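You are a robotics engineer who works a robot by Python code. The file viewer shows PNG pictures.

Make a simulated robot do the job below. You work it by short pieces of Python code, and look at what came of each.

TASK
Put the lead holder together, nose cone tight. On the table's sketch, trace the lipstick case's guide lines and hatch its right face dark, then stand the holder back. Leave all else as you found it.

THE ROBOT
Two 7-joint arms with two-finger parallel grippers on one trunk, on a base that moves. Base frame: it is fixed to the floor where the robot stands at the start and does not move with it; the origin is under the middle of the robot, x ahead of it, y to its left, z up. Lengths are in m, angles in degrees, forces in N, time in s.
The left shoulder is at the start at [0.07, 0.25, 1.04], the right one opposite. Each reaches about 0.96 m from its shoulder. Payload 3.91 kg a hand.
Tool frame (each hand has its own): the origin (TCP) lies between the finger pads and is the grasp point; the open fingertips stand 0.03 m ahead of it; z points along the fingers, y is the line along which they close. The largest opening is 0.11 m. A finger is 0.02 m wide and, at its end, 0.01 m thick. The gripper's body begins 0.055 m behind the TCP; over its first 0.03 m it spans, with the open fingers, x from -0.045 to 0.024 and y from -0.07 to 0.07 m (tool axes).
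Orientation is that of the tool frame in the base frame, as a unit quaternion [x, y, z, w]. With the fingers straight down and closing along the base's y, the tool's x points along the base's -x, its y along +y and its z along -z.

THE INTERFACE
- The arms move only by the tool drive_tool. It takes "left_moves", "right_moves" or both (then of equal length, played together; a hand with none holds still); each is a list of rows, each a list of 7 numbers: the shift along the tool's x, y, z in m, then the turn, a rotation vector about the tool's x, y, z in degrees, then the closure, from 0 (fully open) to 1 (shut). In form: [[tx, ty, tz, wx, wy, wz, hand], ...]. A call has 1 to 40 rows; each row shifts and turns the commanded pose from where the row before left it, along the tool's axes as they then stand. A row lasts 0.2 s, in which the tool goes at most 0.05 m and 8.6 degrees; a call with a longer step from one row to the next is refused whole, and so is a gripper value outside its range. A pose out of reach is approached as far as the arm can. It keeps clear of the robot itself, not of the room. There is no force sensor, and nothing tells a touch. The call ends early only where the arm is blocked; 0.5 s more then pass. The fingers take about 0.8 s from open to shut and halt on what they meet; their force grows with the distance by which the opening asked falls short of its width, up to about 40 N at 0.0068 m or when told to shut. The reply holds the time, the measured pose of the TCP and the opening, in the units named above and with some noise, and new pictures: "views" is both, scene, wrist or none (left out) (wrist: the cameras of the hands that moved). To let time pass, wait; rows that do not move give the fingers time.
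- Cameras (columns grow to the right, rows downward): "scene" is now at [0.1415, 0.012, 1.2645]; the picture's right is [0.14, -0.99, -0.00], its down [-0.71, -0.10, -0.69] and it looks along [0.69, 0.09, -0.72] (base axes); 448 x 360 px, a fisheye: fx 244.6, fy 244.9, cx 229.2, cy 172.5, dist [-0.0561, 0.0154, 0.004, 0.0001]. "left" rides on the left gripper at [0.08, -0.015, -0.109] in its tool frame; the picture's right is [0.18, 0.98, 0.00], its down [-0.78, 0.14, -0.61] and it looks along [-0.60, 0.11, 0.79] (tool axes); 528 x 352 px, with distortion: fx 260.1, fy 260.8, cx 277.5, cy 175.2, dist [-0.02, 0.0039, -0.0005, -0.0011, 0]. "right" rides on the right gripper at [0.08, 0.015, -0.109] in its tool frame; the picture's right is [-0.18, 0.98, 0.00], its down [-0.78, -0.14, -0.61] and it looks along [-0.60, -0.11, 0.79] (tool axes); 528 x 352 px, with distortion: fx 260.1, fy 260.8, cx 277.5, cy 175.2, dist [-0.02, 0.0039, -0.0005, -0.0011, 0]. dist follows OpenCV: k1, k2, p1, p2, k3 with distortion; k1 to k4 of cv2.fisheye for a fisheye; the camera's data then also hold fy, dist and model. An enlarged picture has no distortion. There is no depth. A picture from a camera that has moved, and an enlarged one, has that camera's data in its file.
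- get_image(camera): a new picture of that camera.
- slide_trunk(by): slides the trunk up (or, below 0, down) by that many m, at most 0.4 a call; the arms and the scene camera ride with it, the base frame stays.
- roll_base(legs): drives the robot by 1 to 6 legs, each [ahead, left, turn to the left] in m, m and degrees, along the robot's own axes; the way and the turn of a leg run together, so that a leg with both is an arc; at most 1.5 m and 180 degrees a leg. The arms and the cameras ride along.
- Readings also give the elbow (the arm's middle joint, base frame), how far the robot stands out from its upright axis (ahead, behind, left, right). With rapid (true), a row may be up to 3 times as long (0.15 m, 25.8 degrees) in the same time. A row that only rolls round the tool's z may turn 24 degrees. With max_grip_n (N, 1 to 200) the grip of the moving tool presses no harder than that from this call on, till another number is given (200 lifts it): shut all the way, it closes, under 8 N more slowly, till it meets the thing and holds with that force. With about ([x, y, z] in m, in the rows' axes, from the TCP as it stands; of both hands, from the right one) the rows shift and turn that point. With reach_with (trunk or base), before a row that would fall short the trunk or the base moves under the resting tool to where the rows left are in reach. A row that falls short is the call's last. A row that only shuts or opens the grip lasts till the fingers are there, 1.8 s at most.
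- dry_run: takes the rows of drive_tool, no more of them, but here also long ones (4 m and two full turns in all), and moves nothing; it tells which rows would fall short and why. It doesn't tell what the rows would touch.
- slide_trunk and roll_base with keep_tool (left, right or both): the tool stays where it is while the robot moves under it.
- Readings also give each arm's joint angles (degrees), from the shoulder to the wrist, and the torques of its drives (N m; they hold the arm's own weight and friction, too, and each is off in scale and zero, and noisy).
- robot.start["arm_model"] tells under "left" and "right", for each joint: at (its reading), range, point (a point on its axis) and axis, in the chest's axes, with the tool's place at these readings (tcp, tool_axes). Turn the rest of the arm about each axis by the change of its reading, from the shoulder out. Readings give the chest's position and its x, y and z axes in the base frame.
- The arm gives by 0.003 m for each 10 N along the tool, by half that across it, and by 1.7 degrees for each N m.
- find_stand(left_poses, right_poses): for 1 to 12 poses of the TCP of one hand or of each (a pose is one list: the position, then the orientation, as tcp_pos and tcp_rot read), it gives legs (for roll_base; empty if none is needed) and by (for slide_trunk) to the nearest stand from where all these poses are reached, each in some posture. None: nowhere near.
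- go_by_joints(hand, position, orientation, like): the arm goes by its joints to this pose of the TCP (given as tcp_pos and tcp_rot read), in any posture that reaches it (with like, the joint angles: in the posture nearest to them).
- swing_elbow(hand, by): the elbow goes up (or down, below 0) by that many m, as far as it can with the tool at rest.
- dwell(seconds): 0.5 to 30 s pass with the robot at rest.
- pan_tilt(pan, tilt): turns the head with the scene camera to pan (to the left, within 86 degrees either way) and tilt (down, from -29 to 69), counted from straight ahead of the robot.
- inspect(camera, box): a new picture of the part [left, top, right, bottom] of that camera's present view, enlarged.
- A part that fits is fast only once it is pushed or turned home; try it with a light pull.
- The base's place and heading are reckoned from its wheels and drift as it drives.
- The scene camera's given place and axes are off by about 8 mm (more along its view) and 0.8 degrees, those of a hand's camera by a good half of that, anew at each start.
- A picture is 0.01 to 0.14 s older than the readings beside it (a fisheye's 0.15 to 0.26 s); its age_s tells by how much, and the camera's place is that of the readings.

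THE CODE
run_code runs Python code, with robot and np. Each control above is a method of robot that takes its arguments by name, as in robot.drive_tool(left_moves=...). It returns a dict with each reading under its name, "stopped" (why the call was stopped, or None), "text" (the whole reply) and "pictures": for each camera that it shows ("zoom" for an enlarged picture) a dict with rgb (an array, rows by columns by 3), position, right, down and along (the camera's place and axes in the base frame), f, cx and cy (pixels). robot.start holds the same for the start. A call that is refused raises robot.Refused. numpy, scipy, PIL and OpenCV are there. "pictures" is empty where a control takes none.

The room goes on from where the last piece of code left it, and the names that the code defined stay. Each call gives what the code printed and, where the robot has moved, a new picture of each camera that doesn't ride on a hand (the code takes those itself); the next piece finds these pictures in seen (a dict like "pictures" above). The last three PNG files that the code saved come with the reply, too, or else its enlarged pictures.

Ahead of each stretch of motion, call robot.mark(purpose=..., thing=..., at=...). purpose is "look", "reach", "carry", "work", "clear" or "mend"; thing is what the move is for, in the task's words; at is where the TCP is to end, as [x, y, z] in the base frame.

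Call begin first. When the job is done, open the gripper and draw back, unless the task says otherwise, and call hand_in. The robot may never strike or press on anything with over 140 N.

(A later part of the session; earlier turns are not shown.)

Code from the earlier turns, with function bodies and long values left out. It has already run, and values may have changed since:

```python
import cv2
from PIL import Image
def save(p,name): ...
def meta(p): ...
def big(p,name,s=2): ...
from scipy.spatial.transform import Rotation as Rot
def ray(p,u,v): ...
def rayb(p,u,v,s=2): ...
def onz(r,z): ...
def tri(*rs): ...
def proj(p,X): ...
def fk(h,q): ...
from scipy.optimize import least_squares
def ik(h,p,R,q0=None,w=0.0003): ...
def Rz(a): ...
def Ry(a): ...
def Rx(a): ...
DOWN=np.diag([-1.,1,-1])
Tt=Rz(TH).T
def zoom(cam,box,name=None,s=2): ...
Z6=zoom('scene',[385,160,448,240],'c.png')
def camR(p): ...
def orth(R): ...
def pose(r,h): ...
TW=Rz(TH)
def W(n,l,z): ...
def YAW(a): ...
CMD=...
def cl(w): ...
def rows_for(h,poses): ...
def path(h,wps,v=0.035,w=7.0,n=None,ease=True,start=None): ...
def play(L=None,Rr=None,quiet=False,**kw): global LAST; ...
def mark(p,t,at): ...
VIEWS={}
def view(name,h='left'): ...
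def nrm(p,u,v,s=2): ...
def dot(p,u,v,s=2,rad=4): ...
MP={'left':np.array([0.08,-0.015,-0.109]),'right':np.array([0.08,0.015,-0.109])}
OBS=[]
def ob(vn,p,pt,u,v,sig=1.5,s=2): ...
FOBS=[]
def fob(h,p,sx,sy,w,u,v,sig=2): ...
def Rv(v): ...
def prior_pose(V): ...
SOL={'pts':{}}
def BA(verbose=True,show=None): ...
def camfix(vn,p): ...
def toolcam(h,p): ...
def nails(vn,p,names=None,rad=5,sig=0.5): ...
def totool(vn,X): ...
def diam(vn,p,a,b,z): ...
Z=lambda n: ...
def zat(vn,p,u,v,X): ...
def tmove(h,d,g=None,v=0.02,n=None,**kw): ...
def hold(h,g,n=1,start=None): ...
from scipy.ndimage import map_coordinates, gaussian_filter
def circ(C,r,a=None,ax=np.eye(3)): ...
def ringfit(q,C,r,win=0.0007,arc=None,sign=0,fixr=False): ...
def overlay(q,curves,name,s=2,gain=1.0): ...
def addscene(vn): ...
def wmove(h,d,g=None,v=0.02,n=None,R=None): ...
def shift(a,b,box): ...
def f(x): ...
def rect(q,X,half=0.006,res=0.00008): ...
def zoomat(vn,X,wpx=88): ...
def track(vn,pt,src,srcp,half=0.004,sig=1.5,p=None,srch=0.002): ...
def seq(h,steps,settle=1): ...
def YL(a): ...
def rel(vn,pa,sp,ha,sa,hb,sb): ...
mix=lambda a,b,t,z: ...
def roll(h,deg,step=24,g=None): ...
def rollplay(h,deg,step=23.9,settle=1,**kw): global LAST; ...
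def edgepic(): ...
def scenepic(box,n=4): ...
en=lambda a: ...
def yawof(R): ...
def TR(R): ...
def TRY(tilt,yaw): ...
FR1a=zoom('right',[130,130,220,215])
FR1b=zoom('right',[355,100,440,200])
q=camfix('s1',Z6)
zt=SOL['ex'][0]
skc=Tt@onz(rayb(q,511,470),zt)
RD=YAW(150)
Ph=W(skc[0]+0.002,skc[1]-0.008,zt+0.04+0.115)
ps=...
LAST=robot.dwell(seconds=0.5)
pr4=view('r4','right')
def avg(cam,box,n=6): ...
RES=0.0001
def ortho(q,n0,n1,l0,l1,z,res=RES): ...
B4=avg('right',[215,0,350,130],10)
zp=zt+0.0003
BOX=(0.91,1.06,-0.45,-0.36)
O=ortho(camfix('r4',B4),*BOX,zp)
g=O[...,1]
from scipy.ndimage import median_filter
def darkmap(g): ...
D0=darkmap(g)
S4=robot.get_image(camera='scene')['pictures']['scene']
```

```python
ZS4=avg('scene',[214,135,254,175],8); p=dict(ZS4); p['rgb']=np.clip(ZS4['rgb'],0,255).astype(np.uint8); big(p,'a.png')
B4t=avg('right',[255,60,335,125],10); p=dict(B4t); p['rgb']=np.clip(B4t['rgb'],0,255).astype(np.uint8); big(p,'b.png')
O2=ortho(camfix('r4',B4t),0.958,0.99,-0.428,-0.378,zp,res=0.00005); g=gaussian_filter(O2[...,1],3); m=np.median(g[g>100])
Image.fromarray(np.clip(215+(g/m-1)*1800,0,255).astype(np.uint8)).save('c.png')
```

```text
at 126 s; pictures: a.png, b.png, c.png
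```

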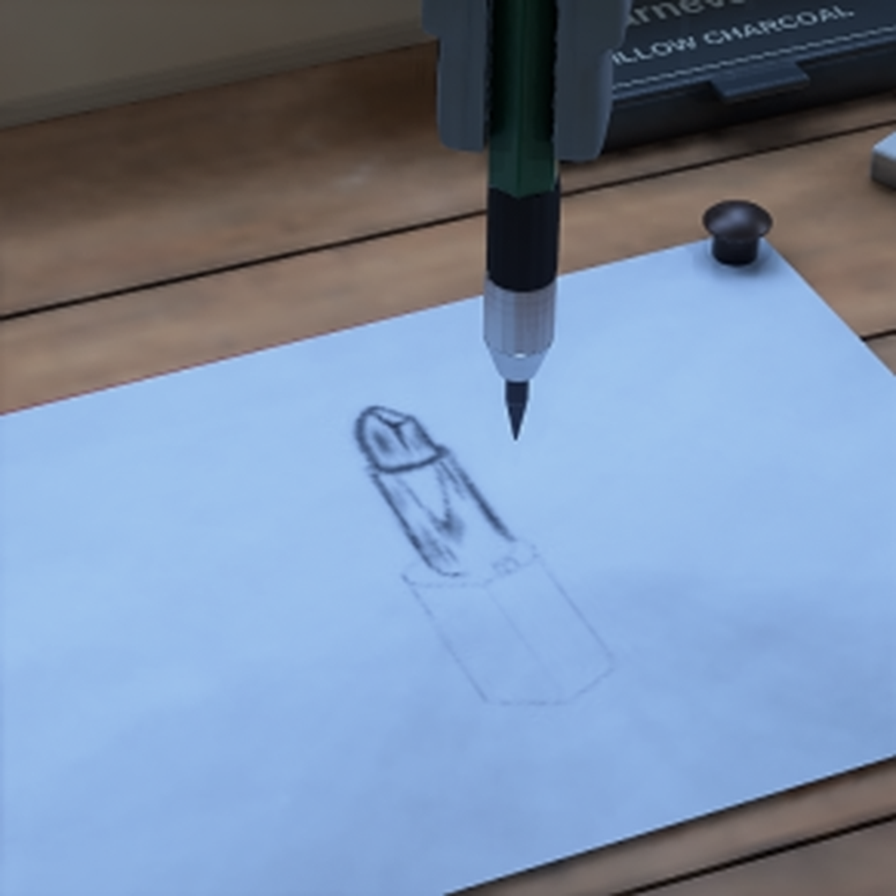

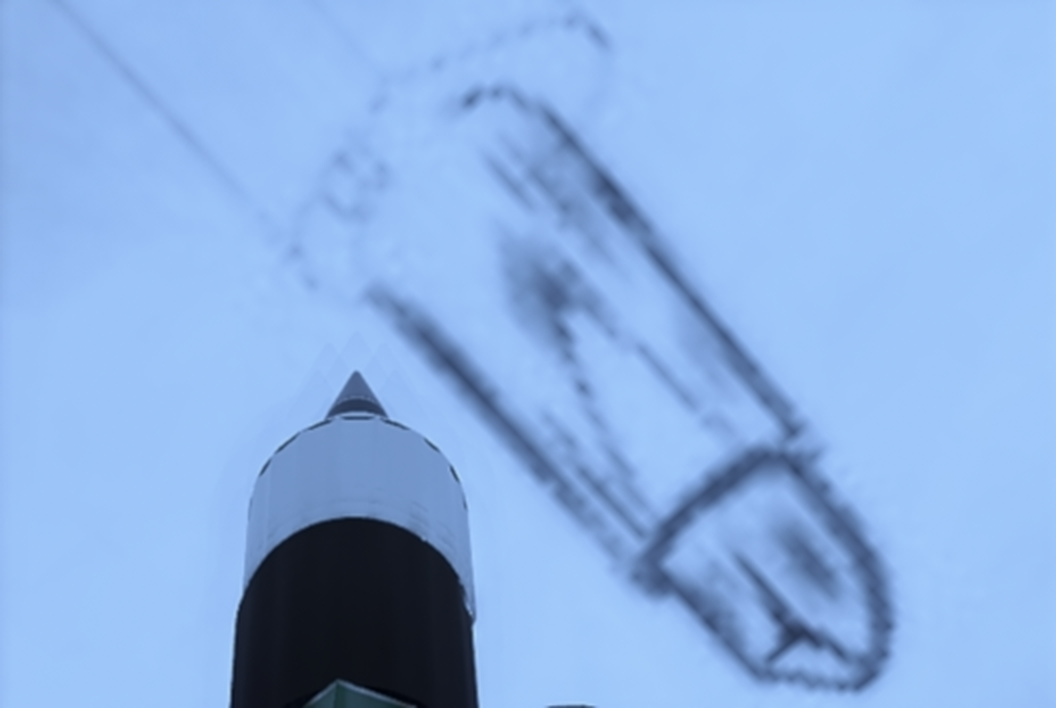

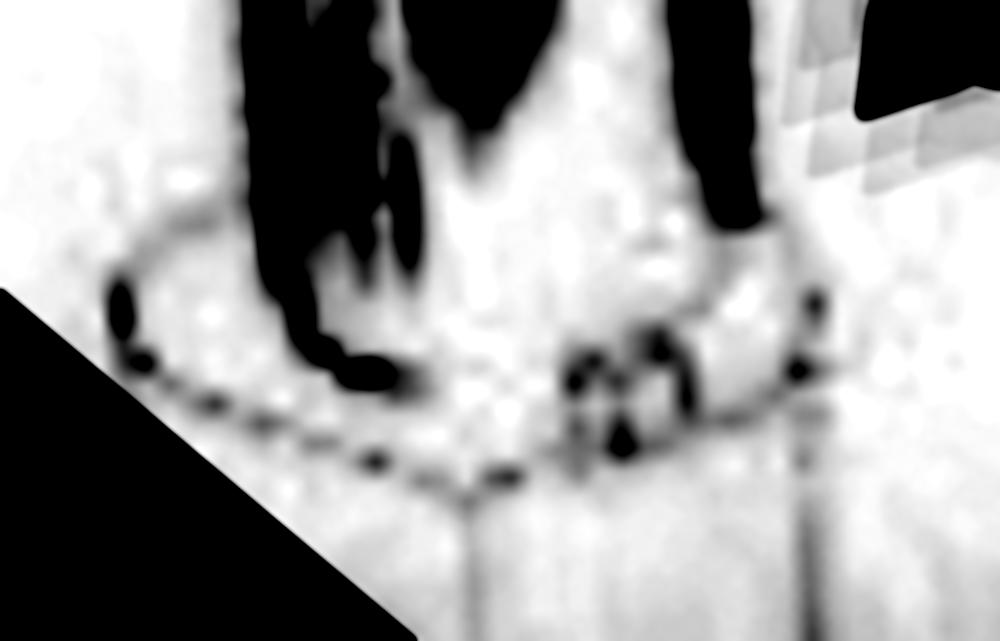

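```python
def u8(p): p=dict(p); p['rgb']=np.clip(p['rgb'],0,255).astype(np.uint8); return p
VIEWS['s4']=dict(p=ZS4,h='scene')
def fromortho(u,v,z=zp): return W(BOX[1]-v*RES,BOX[3]-u*RES,z)
q4=camfix('r4',B4)
seeds=dict(Pbul=(420,270),Pv=(420,690),Pring=(420,430),PBL=(257,1358),PBR=(598,1345),PTL=(243,870))
for n,uv in seeds.items():
    X=fromortho(*uv); SOL['pts'][n]=X; u,v=proj(q4,X)[0]; ob('r4',B4,n,u,v,0.7,1)
for n in('Pbul','Pv','Pring'):
    track('s4',n,'r4',u8(B4),p=u8(ZS4),half=0.011,srch=0.008)
ob('s4',ZS4,'PBL',486,703,2); ob('s4',ZS4,'PBR',614,666,3); ob('s4',ZS4,'PTL',409,581,3)
ob('r4',B4t,'tip4',356,371,1.5); ob('s4',ZS4,'tip4',515.5,440,1.5)
ZS4b=zoom('scene',[180,130,290,200],'a.png'); B4c=zoom('right',[95,60,185,130],'b.png'); nails('s4',zoom('scene',[5,215,105,315]),rad=7)
print(Tt@tri(rayb(camfix('r4',B4t),356,371),rayb(camfix('s4',ZS4),515.5,440))[0])
```

```text
s4 Pbul 0.99 [3.79 1.06 0.  ] True
s4 Pv 1.0 [3.97 1.04 0.  ] True
s4 Pring 1.0 [3.79 1.06 0.  ] True
s4 [('N0', np.float64(-0.3), np.float64(-0.6))]
[ 0.9728 -0.4104  0.7888]
at 126 s; pictures: a.png, b.png
```

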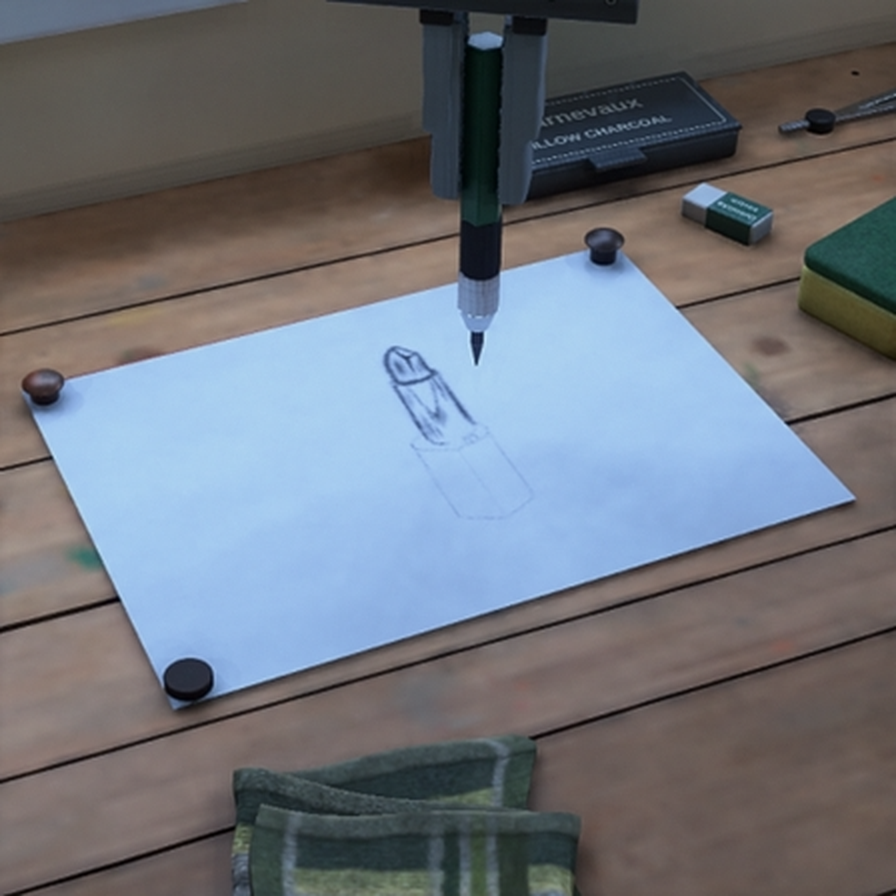

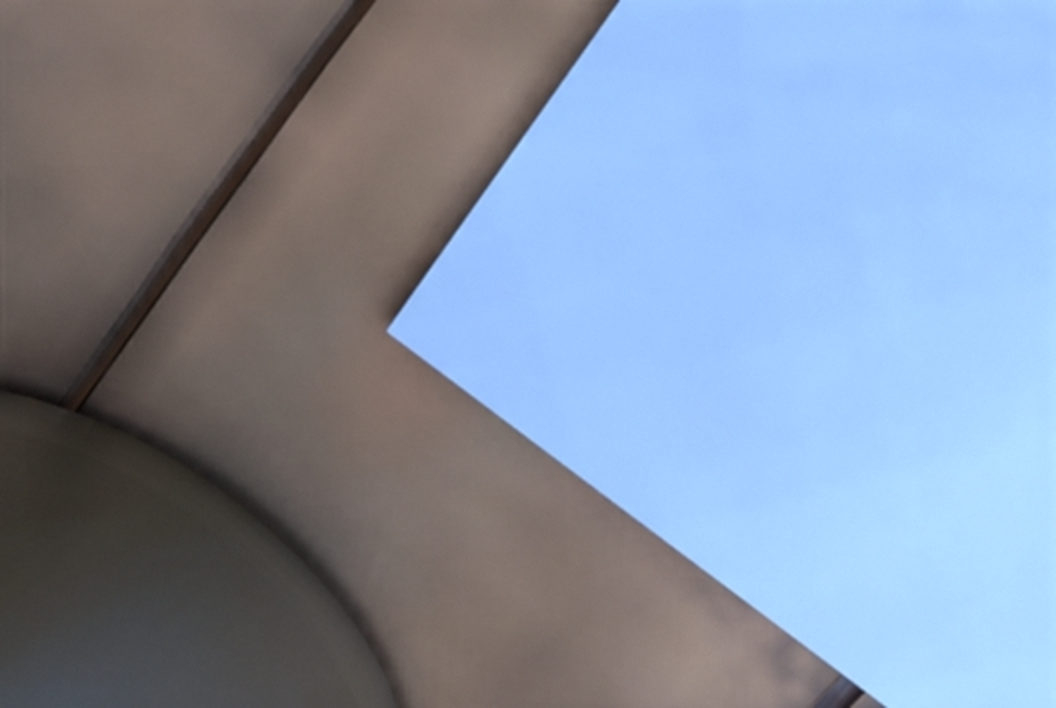

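```python
ob('r4',B4c,'PFR',386,331); ob('s4',ZS4b,'PFR',856,498); ob('r1',FR1a,'PFR',718,516); ob('r1',FR1b,'PFL',254,448); ob('s4',ZS4b,'PFL',173,708); ob('s1',Z6,'PFL',34,455,2)
for n in('Pbul','Pv'): track('s1',n,'r4',u8(B4),p=Z6,half=0.011,srch=0.008)
import inspect as _i
SRC=None
def BA2():
    # same fit, with the paper's height left free
    global least_squares
    from scipy.optimize import least_squares as ls
    def wrap(res,x0,**k):
        i=2*len(OBS)+2*len(FOBS)+18+4
        def r2(x):
            r=res(x); r[i]*=0.2; return r
        return ls(r2,x0,**k)
    least_squares=wrap
    try: BA(verbose=False)
    finally: least_squares=ls
BA2(); print(SOL['ex'],SOL['m']['right']*1000)
for v in('r1','r2','r4'): print(v,(Tt@(SOL['tcps'][v][0]-VIEWS[v]['cmd'][0])*1000).round(1),np.degrees(Tt@Rot.from_matrix(SOL['tcps'][v][1]@VIEWS[v]['cmd'][1].T).as_rotvec()).round(2))
zp=SOL['ex'][0]+SOL['ex'][4]; print('zp',zp,'tip',Tt@SOL['pts']['tip4'],totool('r4',SOL['pts']['tip4'])*1000)
print(np.linalg.norm(SOL['pts']['PFR']-SOL['pts']['PFL']))
qt=toolcam('right',B4t); print(onz(rayb(qt,356,371),0.1147)*1000)
```

```text
s1 Pbul 0.99 [ 6.59 -0.98  0.  ] True
s1 Pv 0.99 [ 6.44 -1.03  0.  ] True
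[ 0.7492 -0.0001  0.0008 -0.0001  0.0027  0.    ] [ 6.9427 -1.2254 -7.6309  0.7057 -5.7914 -5.1947]
r1 [0.1 0.4 0.1] [-0.05  0.05 -0.02]
r2 [-1.4  0.8 -0.1] [-0.13  0.15 -0.07]
r4 [-1.   1.2 -0.1] [-0.11 -0.02 -0.25]
zp 0.7518078490057982 tip [ 0.9735 -0.4111  0.7874] [ -1.051    0.1062 116.6004]
0.29669330381363346
[ -0.3325   0.224  114.7   ]
at 126 s; pictures: none, as the robot has not moved
```

```python
q4n=camfix('r4',B4)
def omap(u,v):
    X=fromortho(u,v,zt+0.0003); uu,vv=proj(q4,X)[0]; return onz(ray(q4n,uu,vv),zp)
G=dict(
 mid=[(435,1429),(430,1280),(425,1150),(420,1050),(415,947)],
 topL=[(415,947),(368,931),(312,913),(287,902),(247,880)],
 shL=[(247,880),(240,846),(255,822),(290,805)],
 left=[(243,880),(246,960),(246,1100),(249,1200),(258,1360)],
 botL=[(258,1360),(295,1381),(360,1404),(435,1429)],
 botR=[(435,1429),(485,1407),(530,1388),(599,1350)],
 right=[(599,1350),(601,1300),(597,1200),(592,1100),(587,1000),(584,888)],
 shR=[(584,888),(587,852),(576,819),(563,806)],
 topR=[(584,888),(548,908),(490,923),(415,947)])
G={k:np.array([omap(*p) for p in v]) for k,v in G.items()}
for k,v in G.items(): print(k,(v@TW)[[0,-1],:2].round(4).tolist())
BOX2=(0.905,1.05,-0.44,-0.36)
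REF=ortho(q4n,*BOX2,zp)
def topx(X): x=np.atleast_2d(X)@TW; return np.stack([(BOX2[3]-x[:,1])/RES,(BOX2[1]-x[:,0])/RES],1)
D0=darkmap(REF[...,1]); im=cv2.cvtColor(np.clip(235-gaussian_filter(D0,1.5)*2200,0,255).astype(np.uint8),cv2.COLOR_GRAY2RGB)
for v in G.values(): cv2.polylines(im,[topx(v).round().astype(np.int32)],False,(255,0,0),1)
Image.fromarray(im[650:]).save('a.png')
TOFF=SOL['pts']['tip4']-CMD['right'][0]   # point = commanded TCP + TOFF
mark('reach','guide line of the lipstick case',G['mid'][0]-TOFF)
ps=path('right',[(G['mid'][0]+[0,0,0.007]-TOFF,None,None)],v=0.015); play(None,ps+[ps[-1]]*2)
pr5=view('r5','right'); B5=avg('right',[235,60,365,170],6); ZS5=avg('scene',[220,145,256,181],6); big(u8(B5),'b.png'); big(u8(ZS5),'c.png')
```

```text
mid [[0.9175, -0.4024], [0.9653, -0.4004]]
topL [[0.9653, -0.4004], [0.972, -0.3837]]
shL [[0.972, -0.3837], [0.9794, -0.388]]
left [[0.972, -0.3833], [0.9243, -0.3848]]
botL [[0.9243, -0.3848], [0.9175, -0.4024]]
botR [[0.9175, -0.4024], [0.9253, -0.4186]]
right [[0.9253, -0.4186], [0.9712, -0.4171]]
shR [[0.9712, -0.4171], [0.9793, -0.4151]]
topR [[0.9712, -0.4171], [0.9653, -0.4004]]
right t 127.8 T [ 0.9174 -0.4012  0.8745] err mm [-0.2  1.8 -1. ] deg [-0.11  0.01 -0.27] w 0.0146 q [84.7, 41.2, -77.5, 80.4, -95.7, 98.1, -111.1] tq [27.27, -0.15, 8.94, 1.23, 0.07, -0.08, -0.05]
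at 128 s; pictures: scene, a.png, b.png, c.png
```

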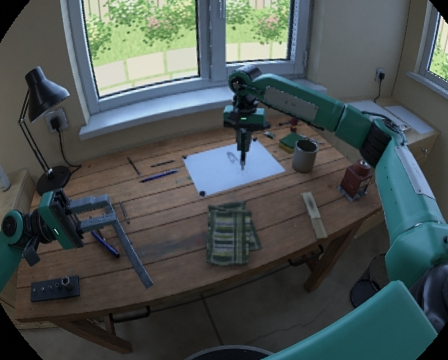

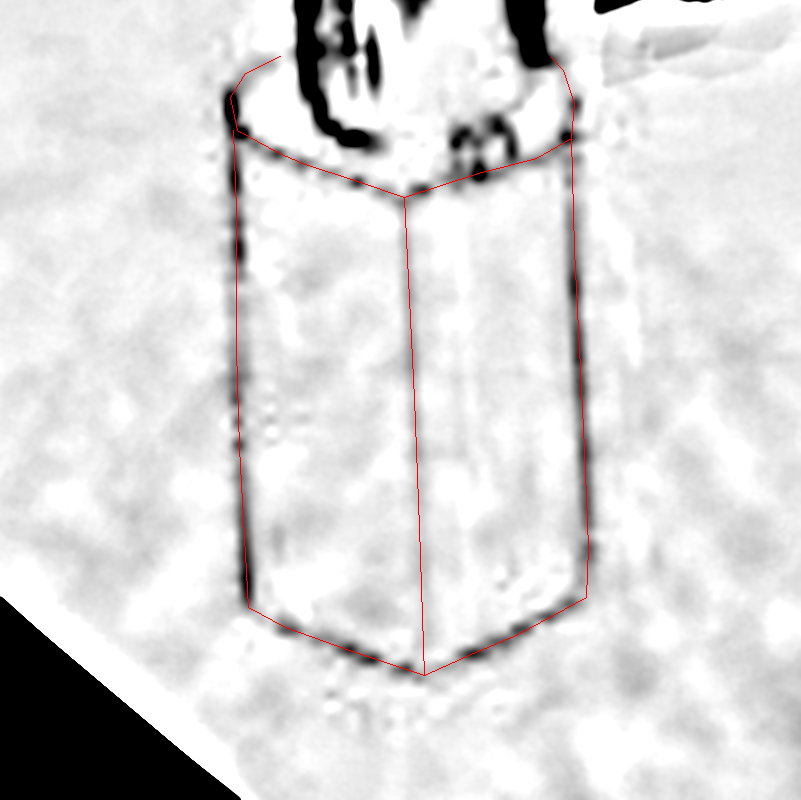

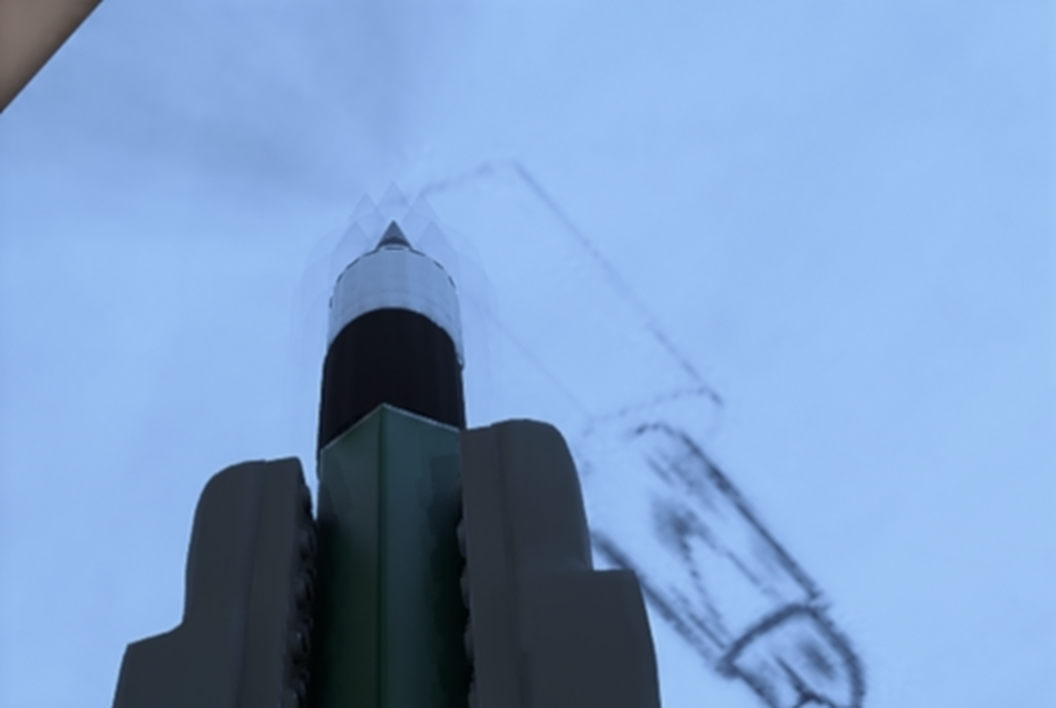

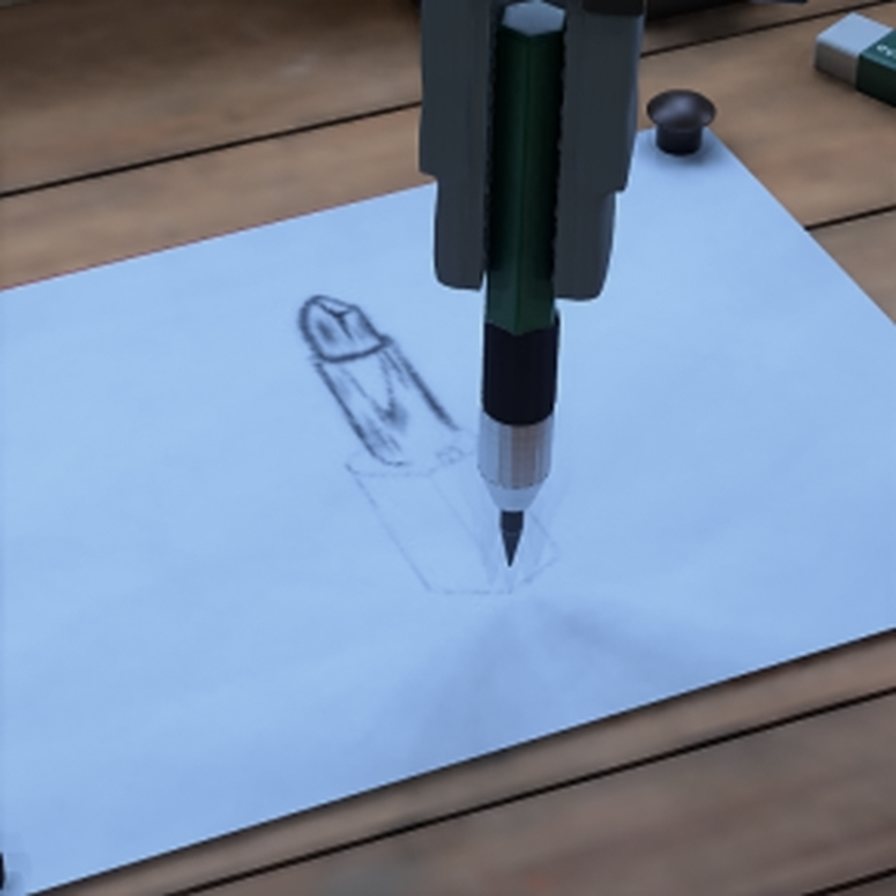

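```python
VIEWS['s5b']=dict(p=ZS5,h='scene')
for n in('Pbul','Pv','Pring'): track('s5b',n,'r4',u8(B4),p=u8(ZS5),half=0.011,srch=0.008,sig=1)
B5u=avg('right',[290,100,380,190],4)
for n in('Pbul','Pv','Pring'): track('r5',n,'r4',u8(B4),p=u8(B5u),half=0.007,srch=0.004,sig=1)
for n in('PBL','PTL'): track('r5',n,'r4',u8(B4),p=u8(B5),half=0.005,srch=0.004)
ob('r5',B5,'tip5',393,221,1); ob('s5b',ZS5,'tip5',510,567,1)
BA2(); zp2=SOL['ex'][0]+SOL['ex'][4]
for v in('r4','r5'): print(v,(Tt@(SOL['tcps'][v][0]-VIEWS[v]['cmd'][0])*1000).round(1),np.degrees(Tt@Rot.from_matrix(SOL['tcps'][v][1]@VIEWS[v]['cmd'][1].T).as_rotvec()).round(2))
print('zp',zp,zp2,'tip4',Tt@SOL['pts']['tip4'],totool('r4',SOL['pts']['tip4'])*1000,'tip5',Tt@SOL['pts']['tip5'],totool('r5',SOL['pts']['tip5'])*1000)
q4b=camfix('r4',B4); uu,vv=proj(q4n,G['mid'][0])[0]; apex=onz(ray(q4b,uu,vv),zp2); print('apex - tip',Tt@(apex-SOL['pts']['tip5'])*1000,'map shift',Tt@(apex-G['mid'][0])*1000)
```

```text
s5b Pbul 0.99 [1.13 1.1  0.  ] True
s5b Pv 1.0 [1.2  1.13 0.  ] True
s5b Pring 1.0 [1.2  1.13 0.  ] True
r5 Pbul 1.0 [-0.04  0.33  0.  ] True
r5 Pv 0.99 [0.04 0.36 0.  ] True
r5 Pring 1.0 [0.04 0.36 0.  ] True
r5 PBL 0.89 [0.22 0.34 0.  ] True
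r5 PTL 0.99 [0.11 0.38 0.  ] True
r4 [-0.9  1.4 -0.2] [-0.11 -0.02 -0.25]
r5 [-0.8  2.  -0.3] [-0.14 -0.   -0.3 ]
zp 0.7518078490057982 0.7516984149536698 tip4 [ 0.9737 -0.411   0.7872] [ -1.0873   0.1139 116.6592] tip5 [ 0.9174 -0.4015  0.7596] [ -0.6939   0.074  115.5913]
apex - tip [ 0.2572 -0.6951 -7.9246] map shift [ 0.1752  0.1387 -0.1094]
at 128 s; pictures: 373_zoom.png, 374_zoom.png, 375_zoom.png
```

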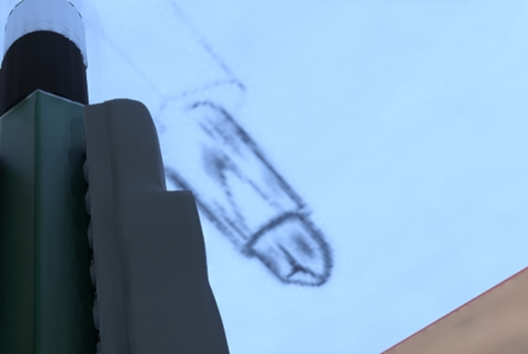

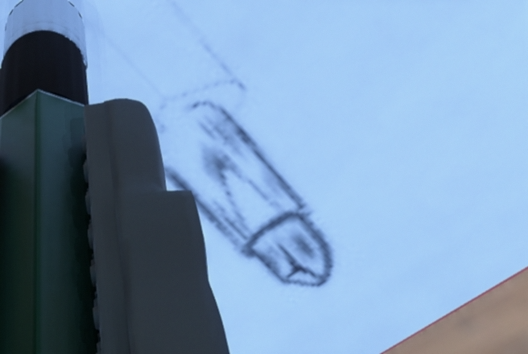

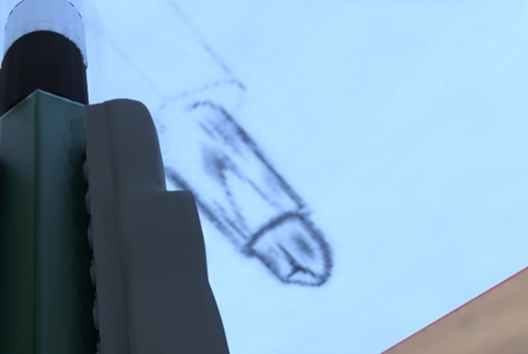

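```python
SB=[220,145,256,181]
def meas():
    z=u8(avg('scene',SB,3)); b=shift(u8(ZS5),z,(285,280,420,400))[0]; pen=shift(u8(ZS5),z,(465,395,570,545))[0]; return z,pen-b
d=apex-SOL['pts']['tip5']+TW@np.array([0,-0.0002,0]); tot=0; TOUCH=[]
for i,dz in enumerate([0.0072,0.0007,0.0007,0.0006]):
    st=np.r_[d[:2],-dz] if i==0 else [0,0,-dz]; tot+=dz
    r=play(None,seq('right',[(st,4 if i==0 else 1,None)],2)); z,m=meas(); print(round(tot*1000,1),m); TOUCH.append((tot,m,r['right_joint torques']))
    if r['right_joint torques'][0]<24.8: break
B6=avg('right',[250,70,320,120],4); big(u8(B6),'a.png'); big(z,'b.png')
```

```text
right t 129.1 T [ 0.9169 -0.4038  0.8687] err mm [-0.9  0.1  0.4] deg [-0.11  0.01 -0.27] w 0.0146 q [84.2, 41.3, -77.7, 80.1, -96.0, 97.5, -111.6] tq [27.44, 0.0, 8.54, 1.66, -0.11, -0.15, 0.04]
7.2 [ 8.0123 19.9983]
right t 129.9 T [ 0.9185 -0.404   0.8688] err mm [ 0.7 -0.2  1.2] deg [-0.11  0.01 -0.27] w 0.0146 q [84.1, 41.3, -77.7, 80.2, -96.0, 97.4, -111.5] tq [26.09, 1.19, 8.44, 1.43, 0.08, -0.11, -0.05]
7.9 [ 6.261  23.0264]
right t 130.6 T [ 0.9185 -0.404   0.8687] err mm [ 0.7 -0.2  1.8] deg [-0.11  0.01 -0.27] w 0.0146 q [84.1, 41.4, -77.7, 80.2, -96.0, 97.4, -111.5] tq [26.93, 0.61, 8.05, 1.35, 0.01, -0.16, -0.02]
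8.6 [ 8.7057 23.7024]
right t 131.3 T [ 0.9185 -0.4036  0.8686] err mm [0.7 0.2 2.3] deg [-0.12 -0.1  -0.27] w 0.0146 q [84.1, 41.3, -77.8, 80.2, -96.1, 97.3, -111.5] tq [25.6, 0.03, 7.43, 1.24, 0.1, -0.15, -0.06]
9.2 [ 7.7491 24.3151]
at 131 s; pictures: scene, a.png, b.png
```

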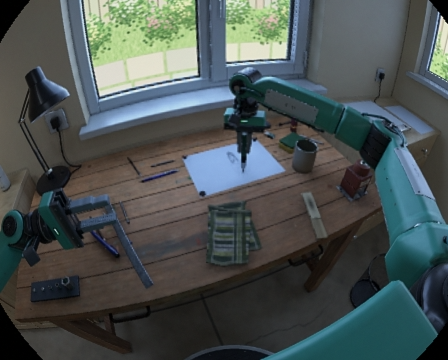

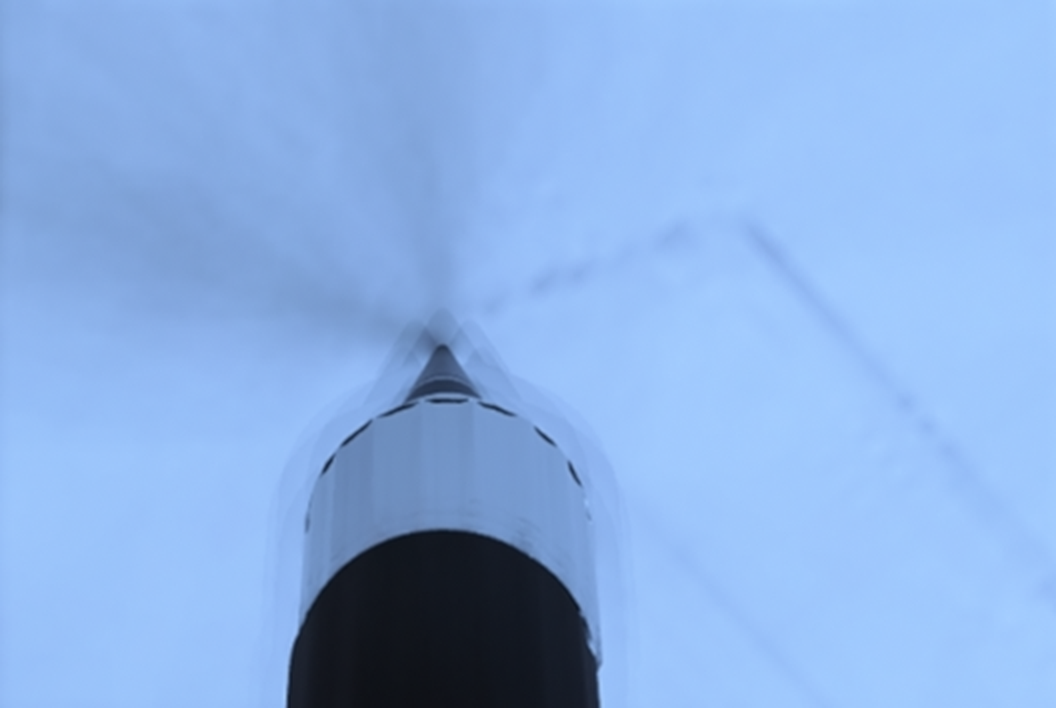

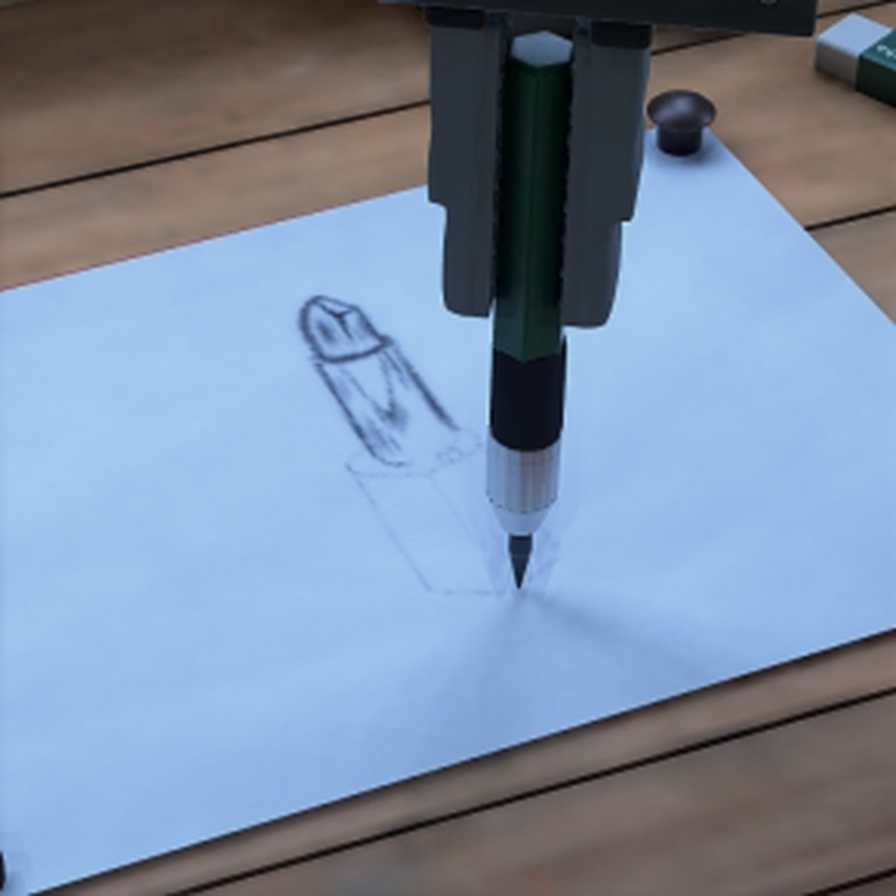

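```python
TIPT=np.array([-0.0007,0.0001,0.1156])
def penmask(q,P,R,shape_box,z):
    """mask (in ortho px) of what the pen and fingers hide"""
    m=np.zeros(q['rgb'].shape[:2],np.uint8)
    parts=[np.vstack([circ(np.array([0,0,zz]),rr) for zz,rr in((0.119,0.004),(0.09,0.012),(0.0,0.012))]),
           np.array([[x,y,zz] for x in(-0.014,0.014) for y in(-0.027,0.027) for zz in(0.032,-0.05)])]
    for pt in parts: cv2.fillConvexPoly(m,cv2.convexHull(proj(q,P+pt@R.T).astype(np.int32)),255)
    qq=dict(q); qq['rgb']=np.dstack([255-m]*3); return ortho(qq,*shape_box,z)[...,0]>250
def dark2(O,M):
    g=O[...,1].copy(); s=cv2.resize(g,None,fx=0.1,fy=0.1,interpolation=cv2.INTER_AREA); ms=cv2.resize(M.astype(np.float32),None,fx=0.1,fy=0.1,interpolation=cv2.INTER_AREA)>0.99
    w=ms.astype(float)
    for it in range(6):
        bg=gaussian_filter(s*w,4)/np.maximum(gaussian_filter(w,4),1e-6); bg2=gaussian_filter(s*w,12)/np.maximum(gaussian_filter(w,12),1e-9)
        k=np.clip(gaussian_filter(w,4)*5,0,1); bg=k*bg+(1-k)*bg2
        w=(ms&(s>bg*0.975)).astype(float)
    bg=cv2.resize(bg,g.shape[::-1],interpolation=cv2.INTER_CUBIC); return np.where(M,1-g/np.maximum(bg,1),0)
P4,R4=SOL['tcps']['r4']; MREF=penmask(q4n,P4,R4,BOX2,zp); DREF=dark2(REF,MREF)
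def register(D,M,rows=(0,700),ref=None,mref=None):
    ref=DREF if ref is None else ref; mref=MREF if mref is None else mref
    a=gaussian_filter(ref,2)*mref; a=a.copy(); a[:rows[0]]=0; a[rows[1]:]=0
    b=gaussian_filter(D,2).astype(np.float32); Sz=60; wv=np.zeros_like(a); wv[rows[0]:rows[1]]=1; wv*=mref
    pad=lambda x:np.pad(x.astype(np.float32),Sz)
    cc=lambda x,t:cv2.matchTemplate(pad(x),t.astype(np.float32),cv2.TM_CCORR)
    m=cc(b*M,a)/np.sqrt(np.maximum(cc(b*b*M,wv)*cc(M,a*a),1e-9)); _,mx,_,(x,y)=cv2.minMaxLoc(m); return np.array([x-Sz,y-Sz]),round(mx,3)
def handmap(name,rows=(0,700),n=4,box=[200,20,380,200]):
    view(name,'right'); p=avg('right',box,n); q=camfix(name,p); P,R=prior_pose(VIEWS[name])
    O=ortho(q,*BOX2,zp); M=penmask(q,P,R,BOX2,zp); D=dark2(O,M); s,sc=register(D,M,rows)
    T=np.float32([[1,0,-s[0]],[0,1,-s[1]]]); wa=lambda x:cv2.warpAffine(x.astype(np.float32),T,x.shape[1::-1])
    tip=topx(onz((q['position'],(lambda v:v/np.linalg.norm(v))(P+R@TIPT-q['position'])),zp))[0]-s
    return dict(O=wa(O),M=wa(M)>0.99,D=wa(D),s=s,score=sc,tip=tip,q=q)
def scenemap(n=6,box=[222,146,250,174],tipuv=None):
    p=avg('scene',box,n); VIEWS['tmp']=dict(p=p,h='scene'); q=camfix('tmp',p); P,R=pose(LAST,'right')
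    O=ortho(q,*BOX2,zp); M=penmask(q,P,R,BOX2,zp); D=dark2(O,M); s,sc=register(D,M)
    T=np.float32([[1,0,-s[0]],[0,1,-s[1]]]); wa=lambda x:cv2.warpAffine(x.astype(np.float32),T,x.shape[1::-1])
    return dict(O=wa(O),M=wa(M)>0.99,D=wa(D),s=s,score=sc,q=q)
def show(ms,name,lines=True,y0=650):
    out=[]
    for m in ms:
        im=np.clip(m['O']*[1.35,1.15,0.95],0,255).astype(np.uint8).copy()
        if lines:
            for v in G.values():
                pts=topx(v)
                for a,b in zip(pts[:-1],pts[1:]):
                    for t in np.linspace(0,1,max(2,int(np.linalg.norm(b-a)/12))): cv2.circle(im,tuple((a+(b-a)*t).round().astype(int).tolist()),1,(255,0,0),-1)
        if 'tip' in m: cv2.circle(im,tuple(m['tip'].round().astype(int).tolist()),4,(0,255,0),1)
        out.append(im[y0:,100:720])
    Image.fromarray(np.hstack(out)).save(name)
H6=handmap('r6'); S6=scenemap(); print(H6['s'],H6['score'],H6['tip'],S6['s'],S6['score'],topx(G['mid'][0])); show([H6,S6],'a.png')
```

```text
[-1 -9] 0.998 [ 443.0805 1321.5319] [ -9 -12] 0.997 [[ 423.6995 1324.8983]]
at 131 s; pictures: a.png
```

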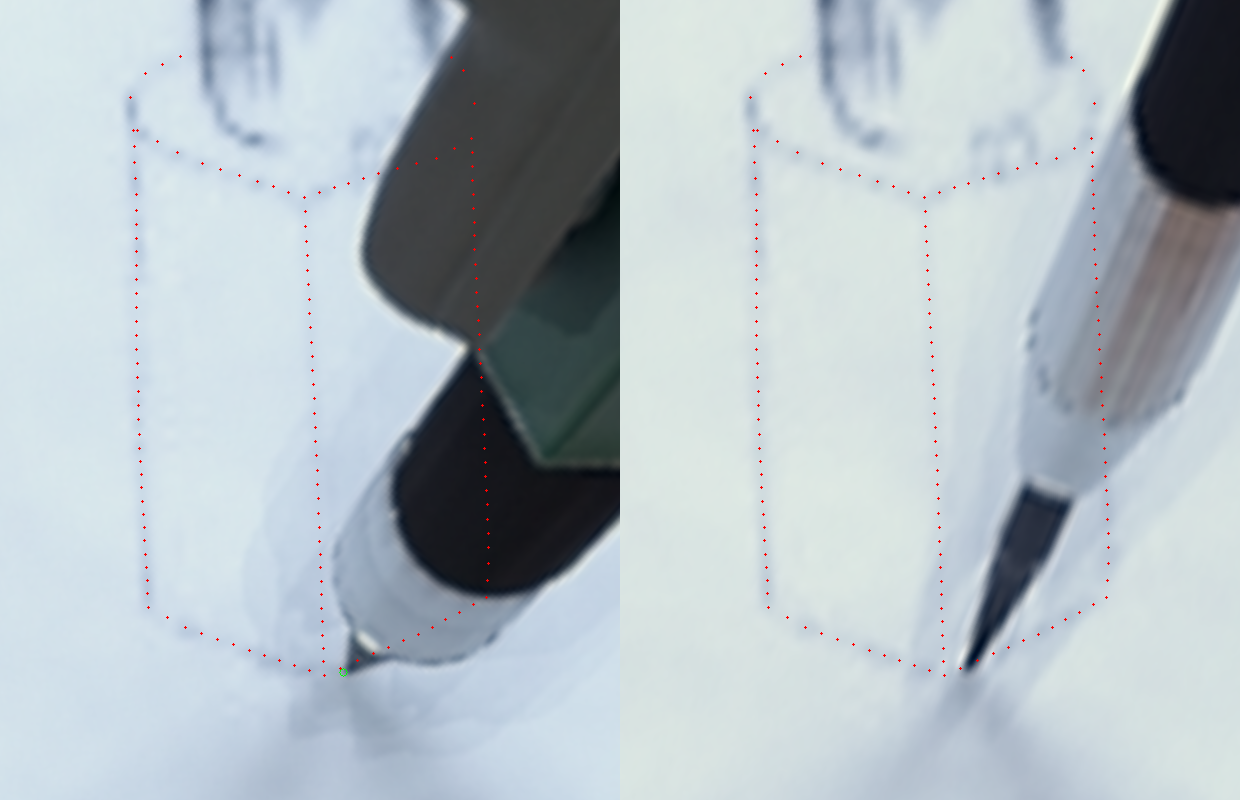

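```python
ZC=CMD['right'][0][2]; RDR=CMD['right'][1].copy()
def frompx(u,v): return W(BOX2[1]-v*RES,BOX2[3]-u*RES,zp)
OFF=CMD['right'][0]-frompx(445,1320)      # commanded TCP = point on paper + OFF
def stroke(pts,step=0.0025,dz=0.0,corner=1):
    out=[]; cur=CMD['right'][0].copy()
    for k,p in enumerate(pts):
        t=np.array(p)+OFF+[0,0,dz]; n=max(1,int(np.ceil(np.linalg.norm(t-cur)/step)))
        out+=[(cur+(t-cur)*(i+1)/n,RDR,1.0) for i in range(n)]; cur=t
    return out
mark('work','trace the guide lines of the case',G['mid'][-1]+OFF)
rb=TW@np.array([0,-0.001,0]); m0,m1=G['mid'][0],G['mid'][-1]
ps=stroke([m0+(m1-m0)*0.12+rb,m1+rb]); r=play(None,ps+[ps[-1]]*2)
H7=handmap('r7',box=[200,0,380,170]); S7=scenemap(); print(H7['s'],H7['score'],H7['tip'],S7['s'],topx(m1+rb)); show([H7,S7],'a.png')
```

```text
right t 135.8 T [ 0.9636 -0.4014  0.8675] err mm [-1.5 -0.7  1.2] deg [-0.09  0.35 -0.27] w 0.0146 q [85.3, 35.0, -78.3, 67.6, -97.0, 96.9, -117.7] tq [27.71, 0.74, 6.86, 1.63, -0.29, -0.56, 0.04]
[-53 -49] 0.378 [470.6946 916.4685] [-60 -60] [[413.7893 846.8195]]
at 136 s; pictures: scene, a.png
```

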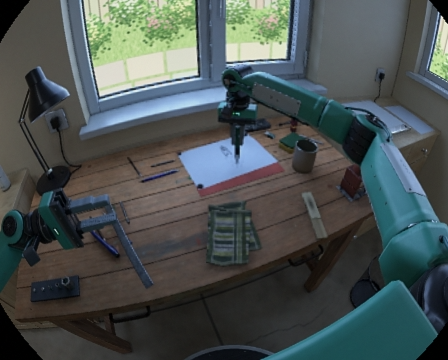

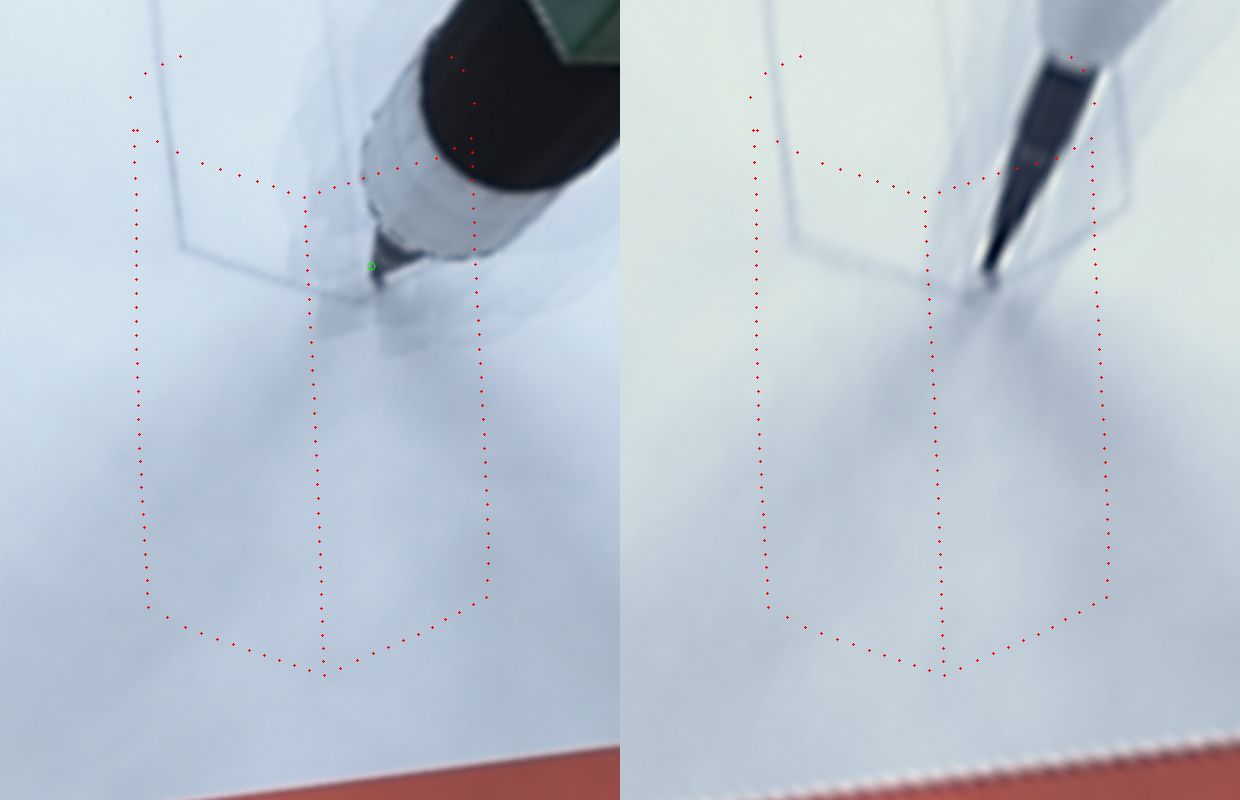

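```python
ZS7=zoom('scene',[170,120,295,205],'a.png'); big(VIEWS['r7']['p'],'b.png'); ZS7b=zoom('scene',[172,145,222,197],'c.png')
```

```text
at 136 s; pictures: a.png, b.png, c.png
```

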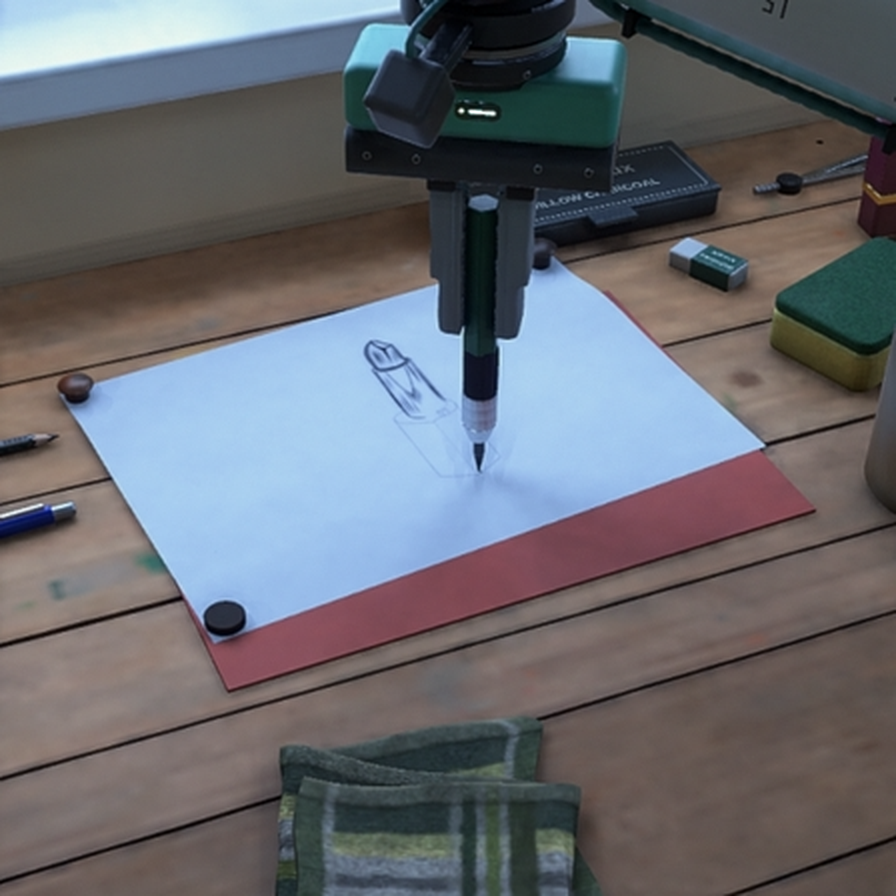

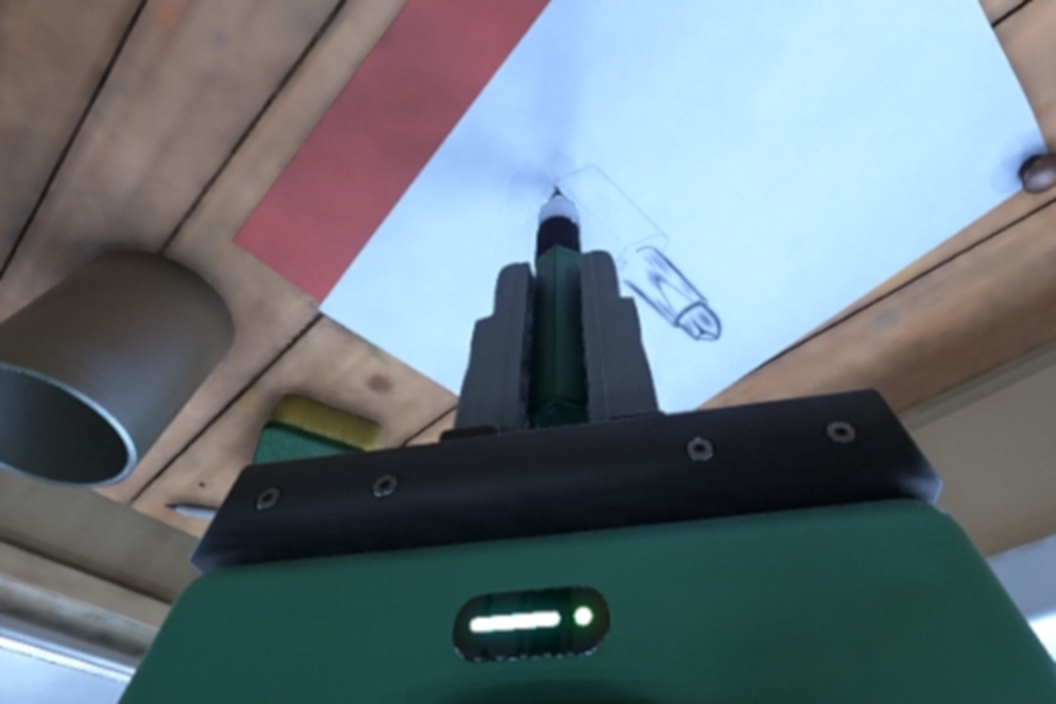

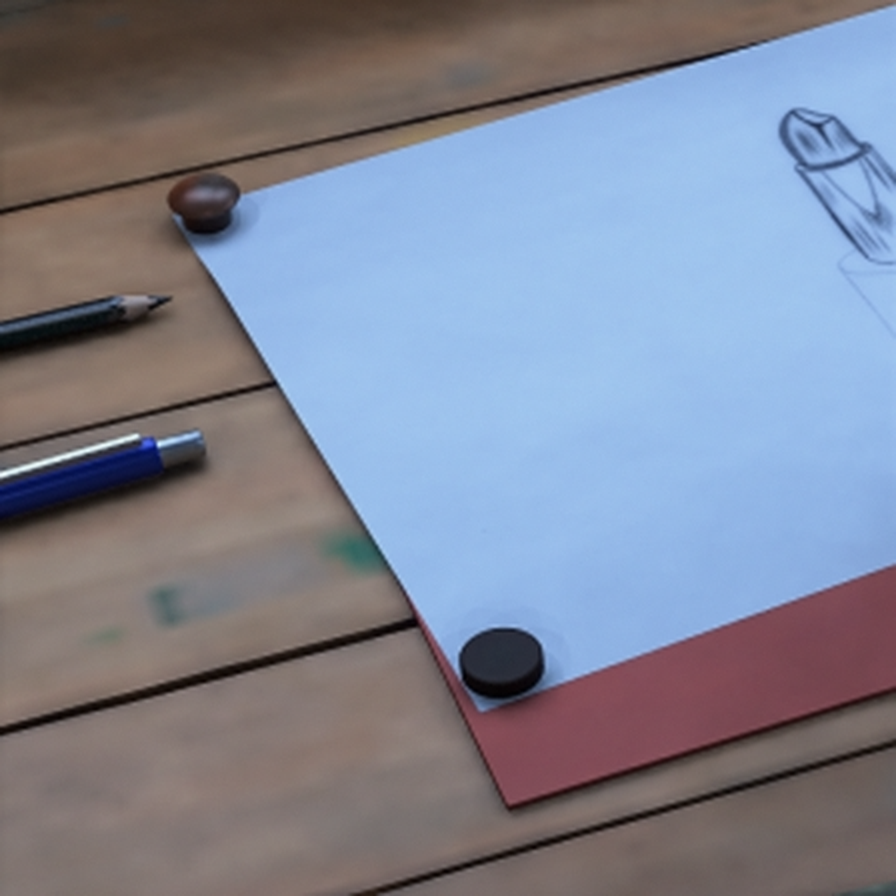

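```python
VIEWS['s7']=dict(p=ZS7,h='scene')
FL0,FR0=SOL['pts']['PFL'],SOL['pts']['PFR']; print('before',Tt@FL0,Tt@FR0)
qs=camfix('s7',ZS7); qsb=camfix('s7',ZS7b)
cFL=onz(rayb(qsb,509,804),zp); cFR=onz(rayb(qs,816,510),zp); corr=(FL0+FR0-cFL-cFR)/2; print('card',Tt@cFL,Tt@cFR,Tt@corr)
FL1=onz(rayb(qsb,480,712),zp)+corr; FR1=onz(rayb(qs,766,446),zp)+corr; print('now',Tt@FL1,Tt@FR1,np.linalg.norm(FL1-FR1))
ang=lambda a,b:np.degrees(np.arctan2((a-b)[1],(a-b)[0]))
dth=ang(FL1,FR1)-ang(FL0,FR0); print('turned',dth,'centre moved',Tt@((FL1+FR1-FL0-FR0)/2))
print('far-left weight',Tt@(onz(rayb(qsb,207,222),zp)+corr))
def disp(X): return Rz(dth)@(X-(FL0+FR0)/2)+(FL1+FR1)/2
az,tl=-52,56
RH=TR(Rz(az)@Ry(-(90-tl))@DOWN); print(Tt@RH)
C0=W(0.962,-0.308,zp); EDGE=np.array([0.01,0,0.03])   # lower edge of the fingertips (camera side is down)
for nm,C,R in(('home',C0,RH),('displaced',disp(C0),Rz(dth)@RH)):
    P=C-R@EDGE; print(nm,Tt@P,ik('left',Tt@P-np.array([0.232,-0.118,1.042]),Tt@R,LAST['left_joint angles']),[ (Tt@(C+R@np.array([0,y,0])))[:2] for y in(-0.048,0.048)],'cam',Tt@(P+R@MP['left']))
Rd=Rz(dth)@RH; Pd=disp(C0)-Rd@EDGE
print(robot.dry_run(left_moves=rows_for('left',[(Pd+[0,0,0.012],Rd,cl(0.08)),(Pd-[0,0,0.002],Rd,cl(0.08)),(C0-RH@EDGE-[0,0,0.003],RH,cl(0.08))]))['text'])
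```

```text
before [ 0.8615 -0.2463  0.7517] [ 0.8781 -0.5426  0.7517]
card [ 0.8646 -0.2466  0.7518] [ 0.8802 -0.5404  0.7518] [-0.0026 -0.0009 -0.0001]
now [ 0.8909 -0.249   0.7517] [ 0.9294 -0.5433  0.7517] 0.29684680511662237
turned 4.247763927637379 centre moved [ 0.0404 -0.0017 -0.    ]
far-left weight [ 1.0898 -0.2294  0.7517]
[[-0.5104  0.788   0.3443]
 [ 0.6533  0.6157 -0.4407]
 [-0.5592  0.     -0.829 ]]
home [ 0.9568 -0.3013  0.7823] (array([ 81.,  -3., -92.,  57.,  78., -50.,  11.]), np.float64(0.0), array([ 0.4603,  0.2098, -0.0592])) [array([ 0.9242, -0.3376]), array([ 0.9998, -0.2784])] cam [ 0.8666 -0.2103  0.8279]
displaced [ 0.99   -0.2968  0.7823] (array([ 82.,  -6., -93.,  48.,  81., -49.,   9.]), np.float64(0.0), array([ 0.458 ,  0.1874, -0.0547])) [array([ 0.9602, -0.3354]), array([ 1.0313, -0.2708])] cam [ 0.8933 -0.2127  0.8279]
every row is in reach
at 136 s; pictures: scene
```

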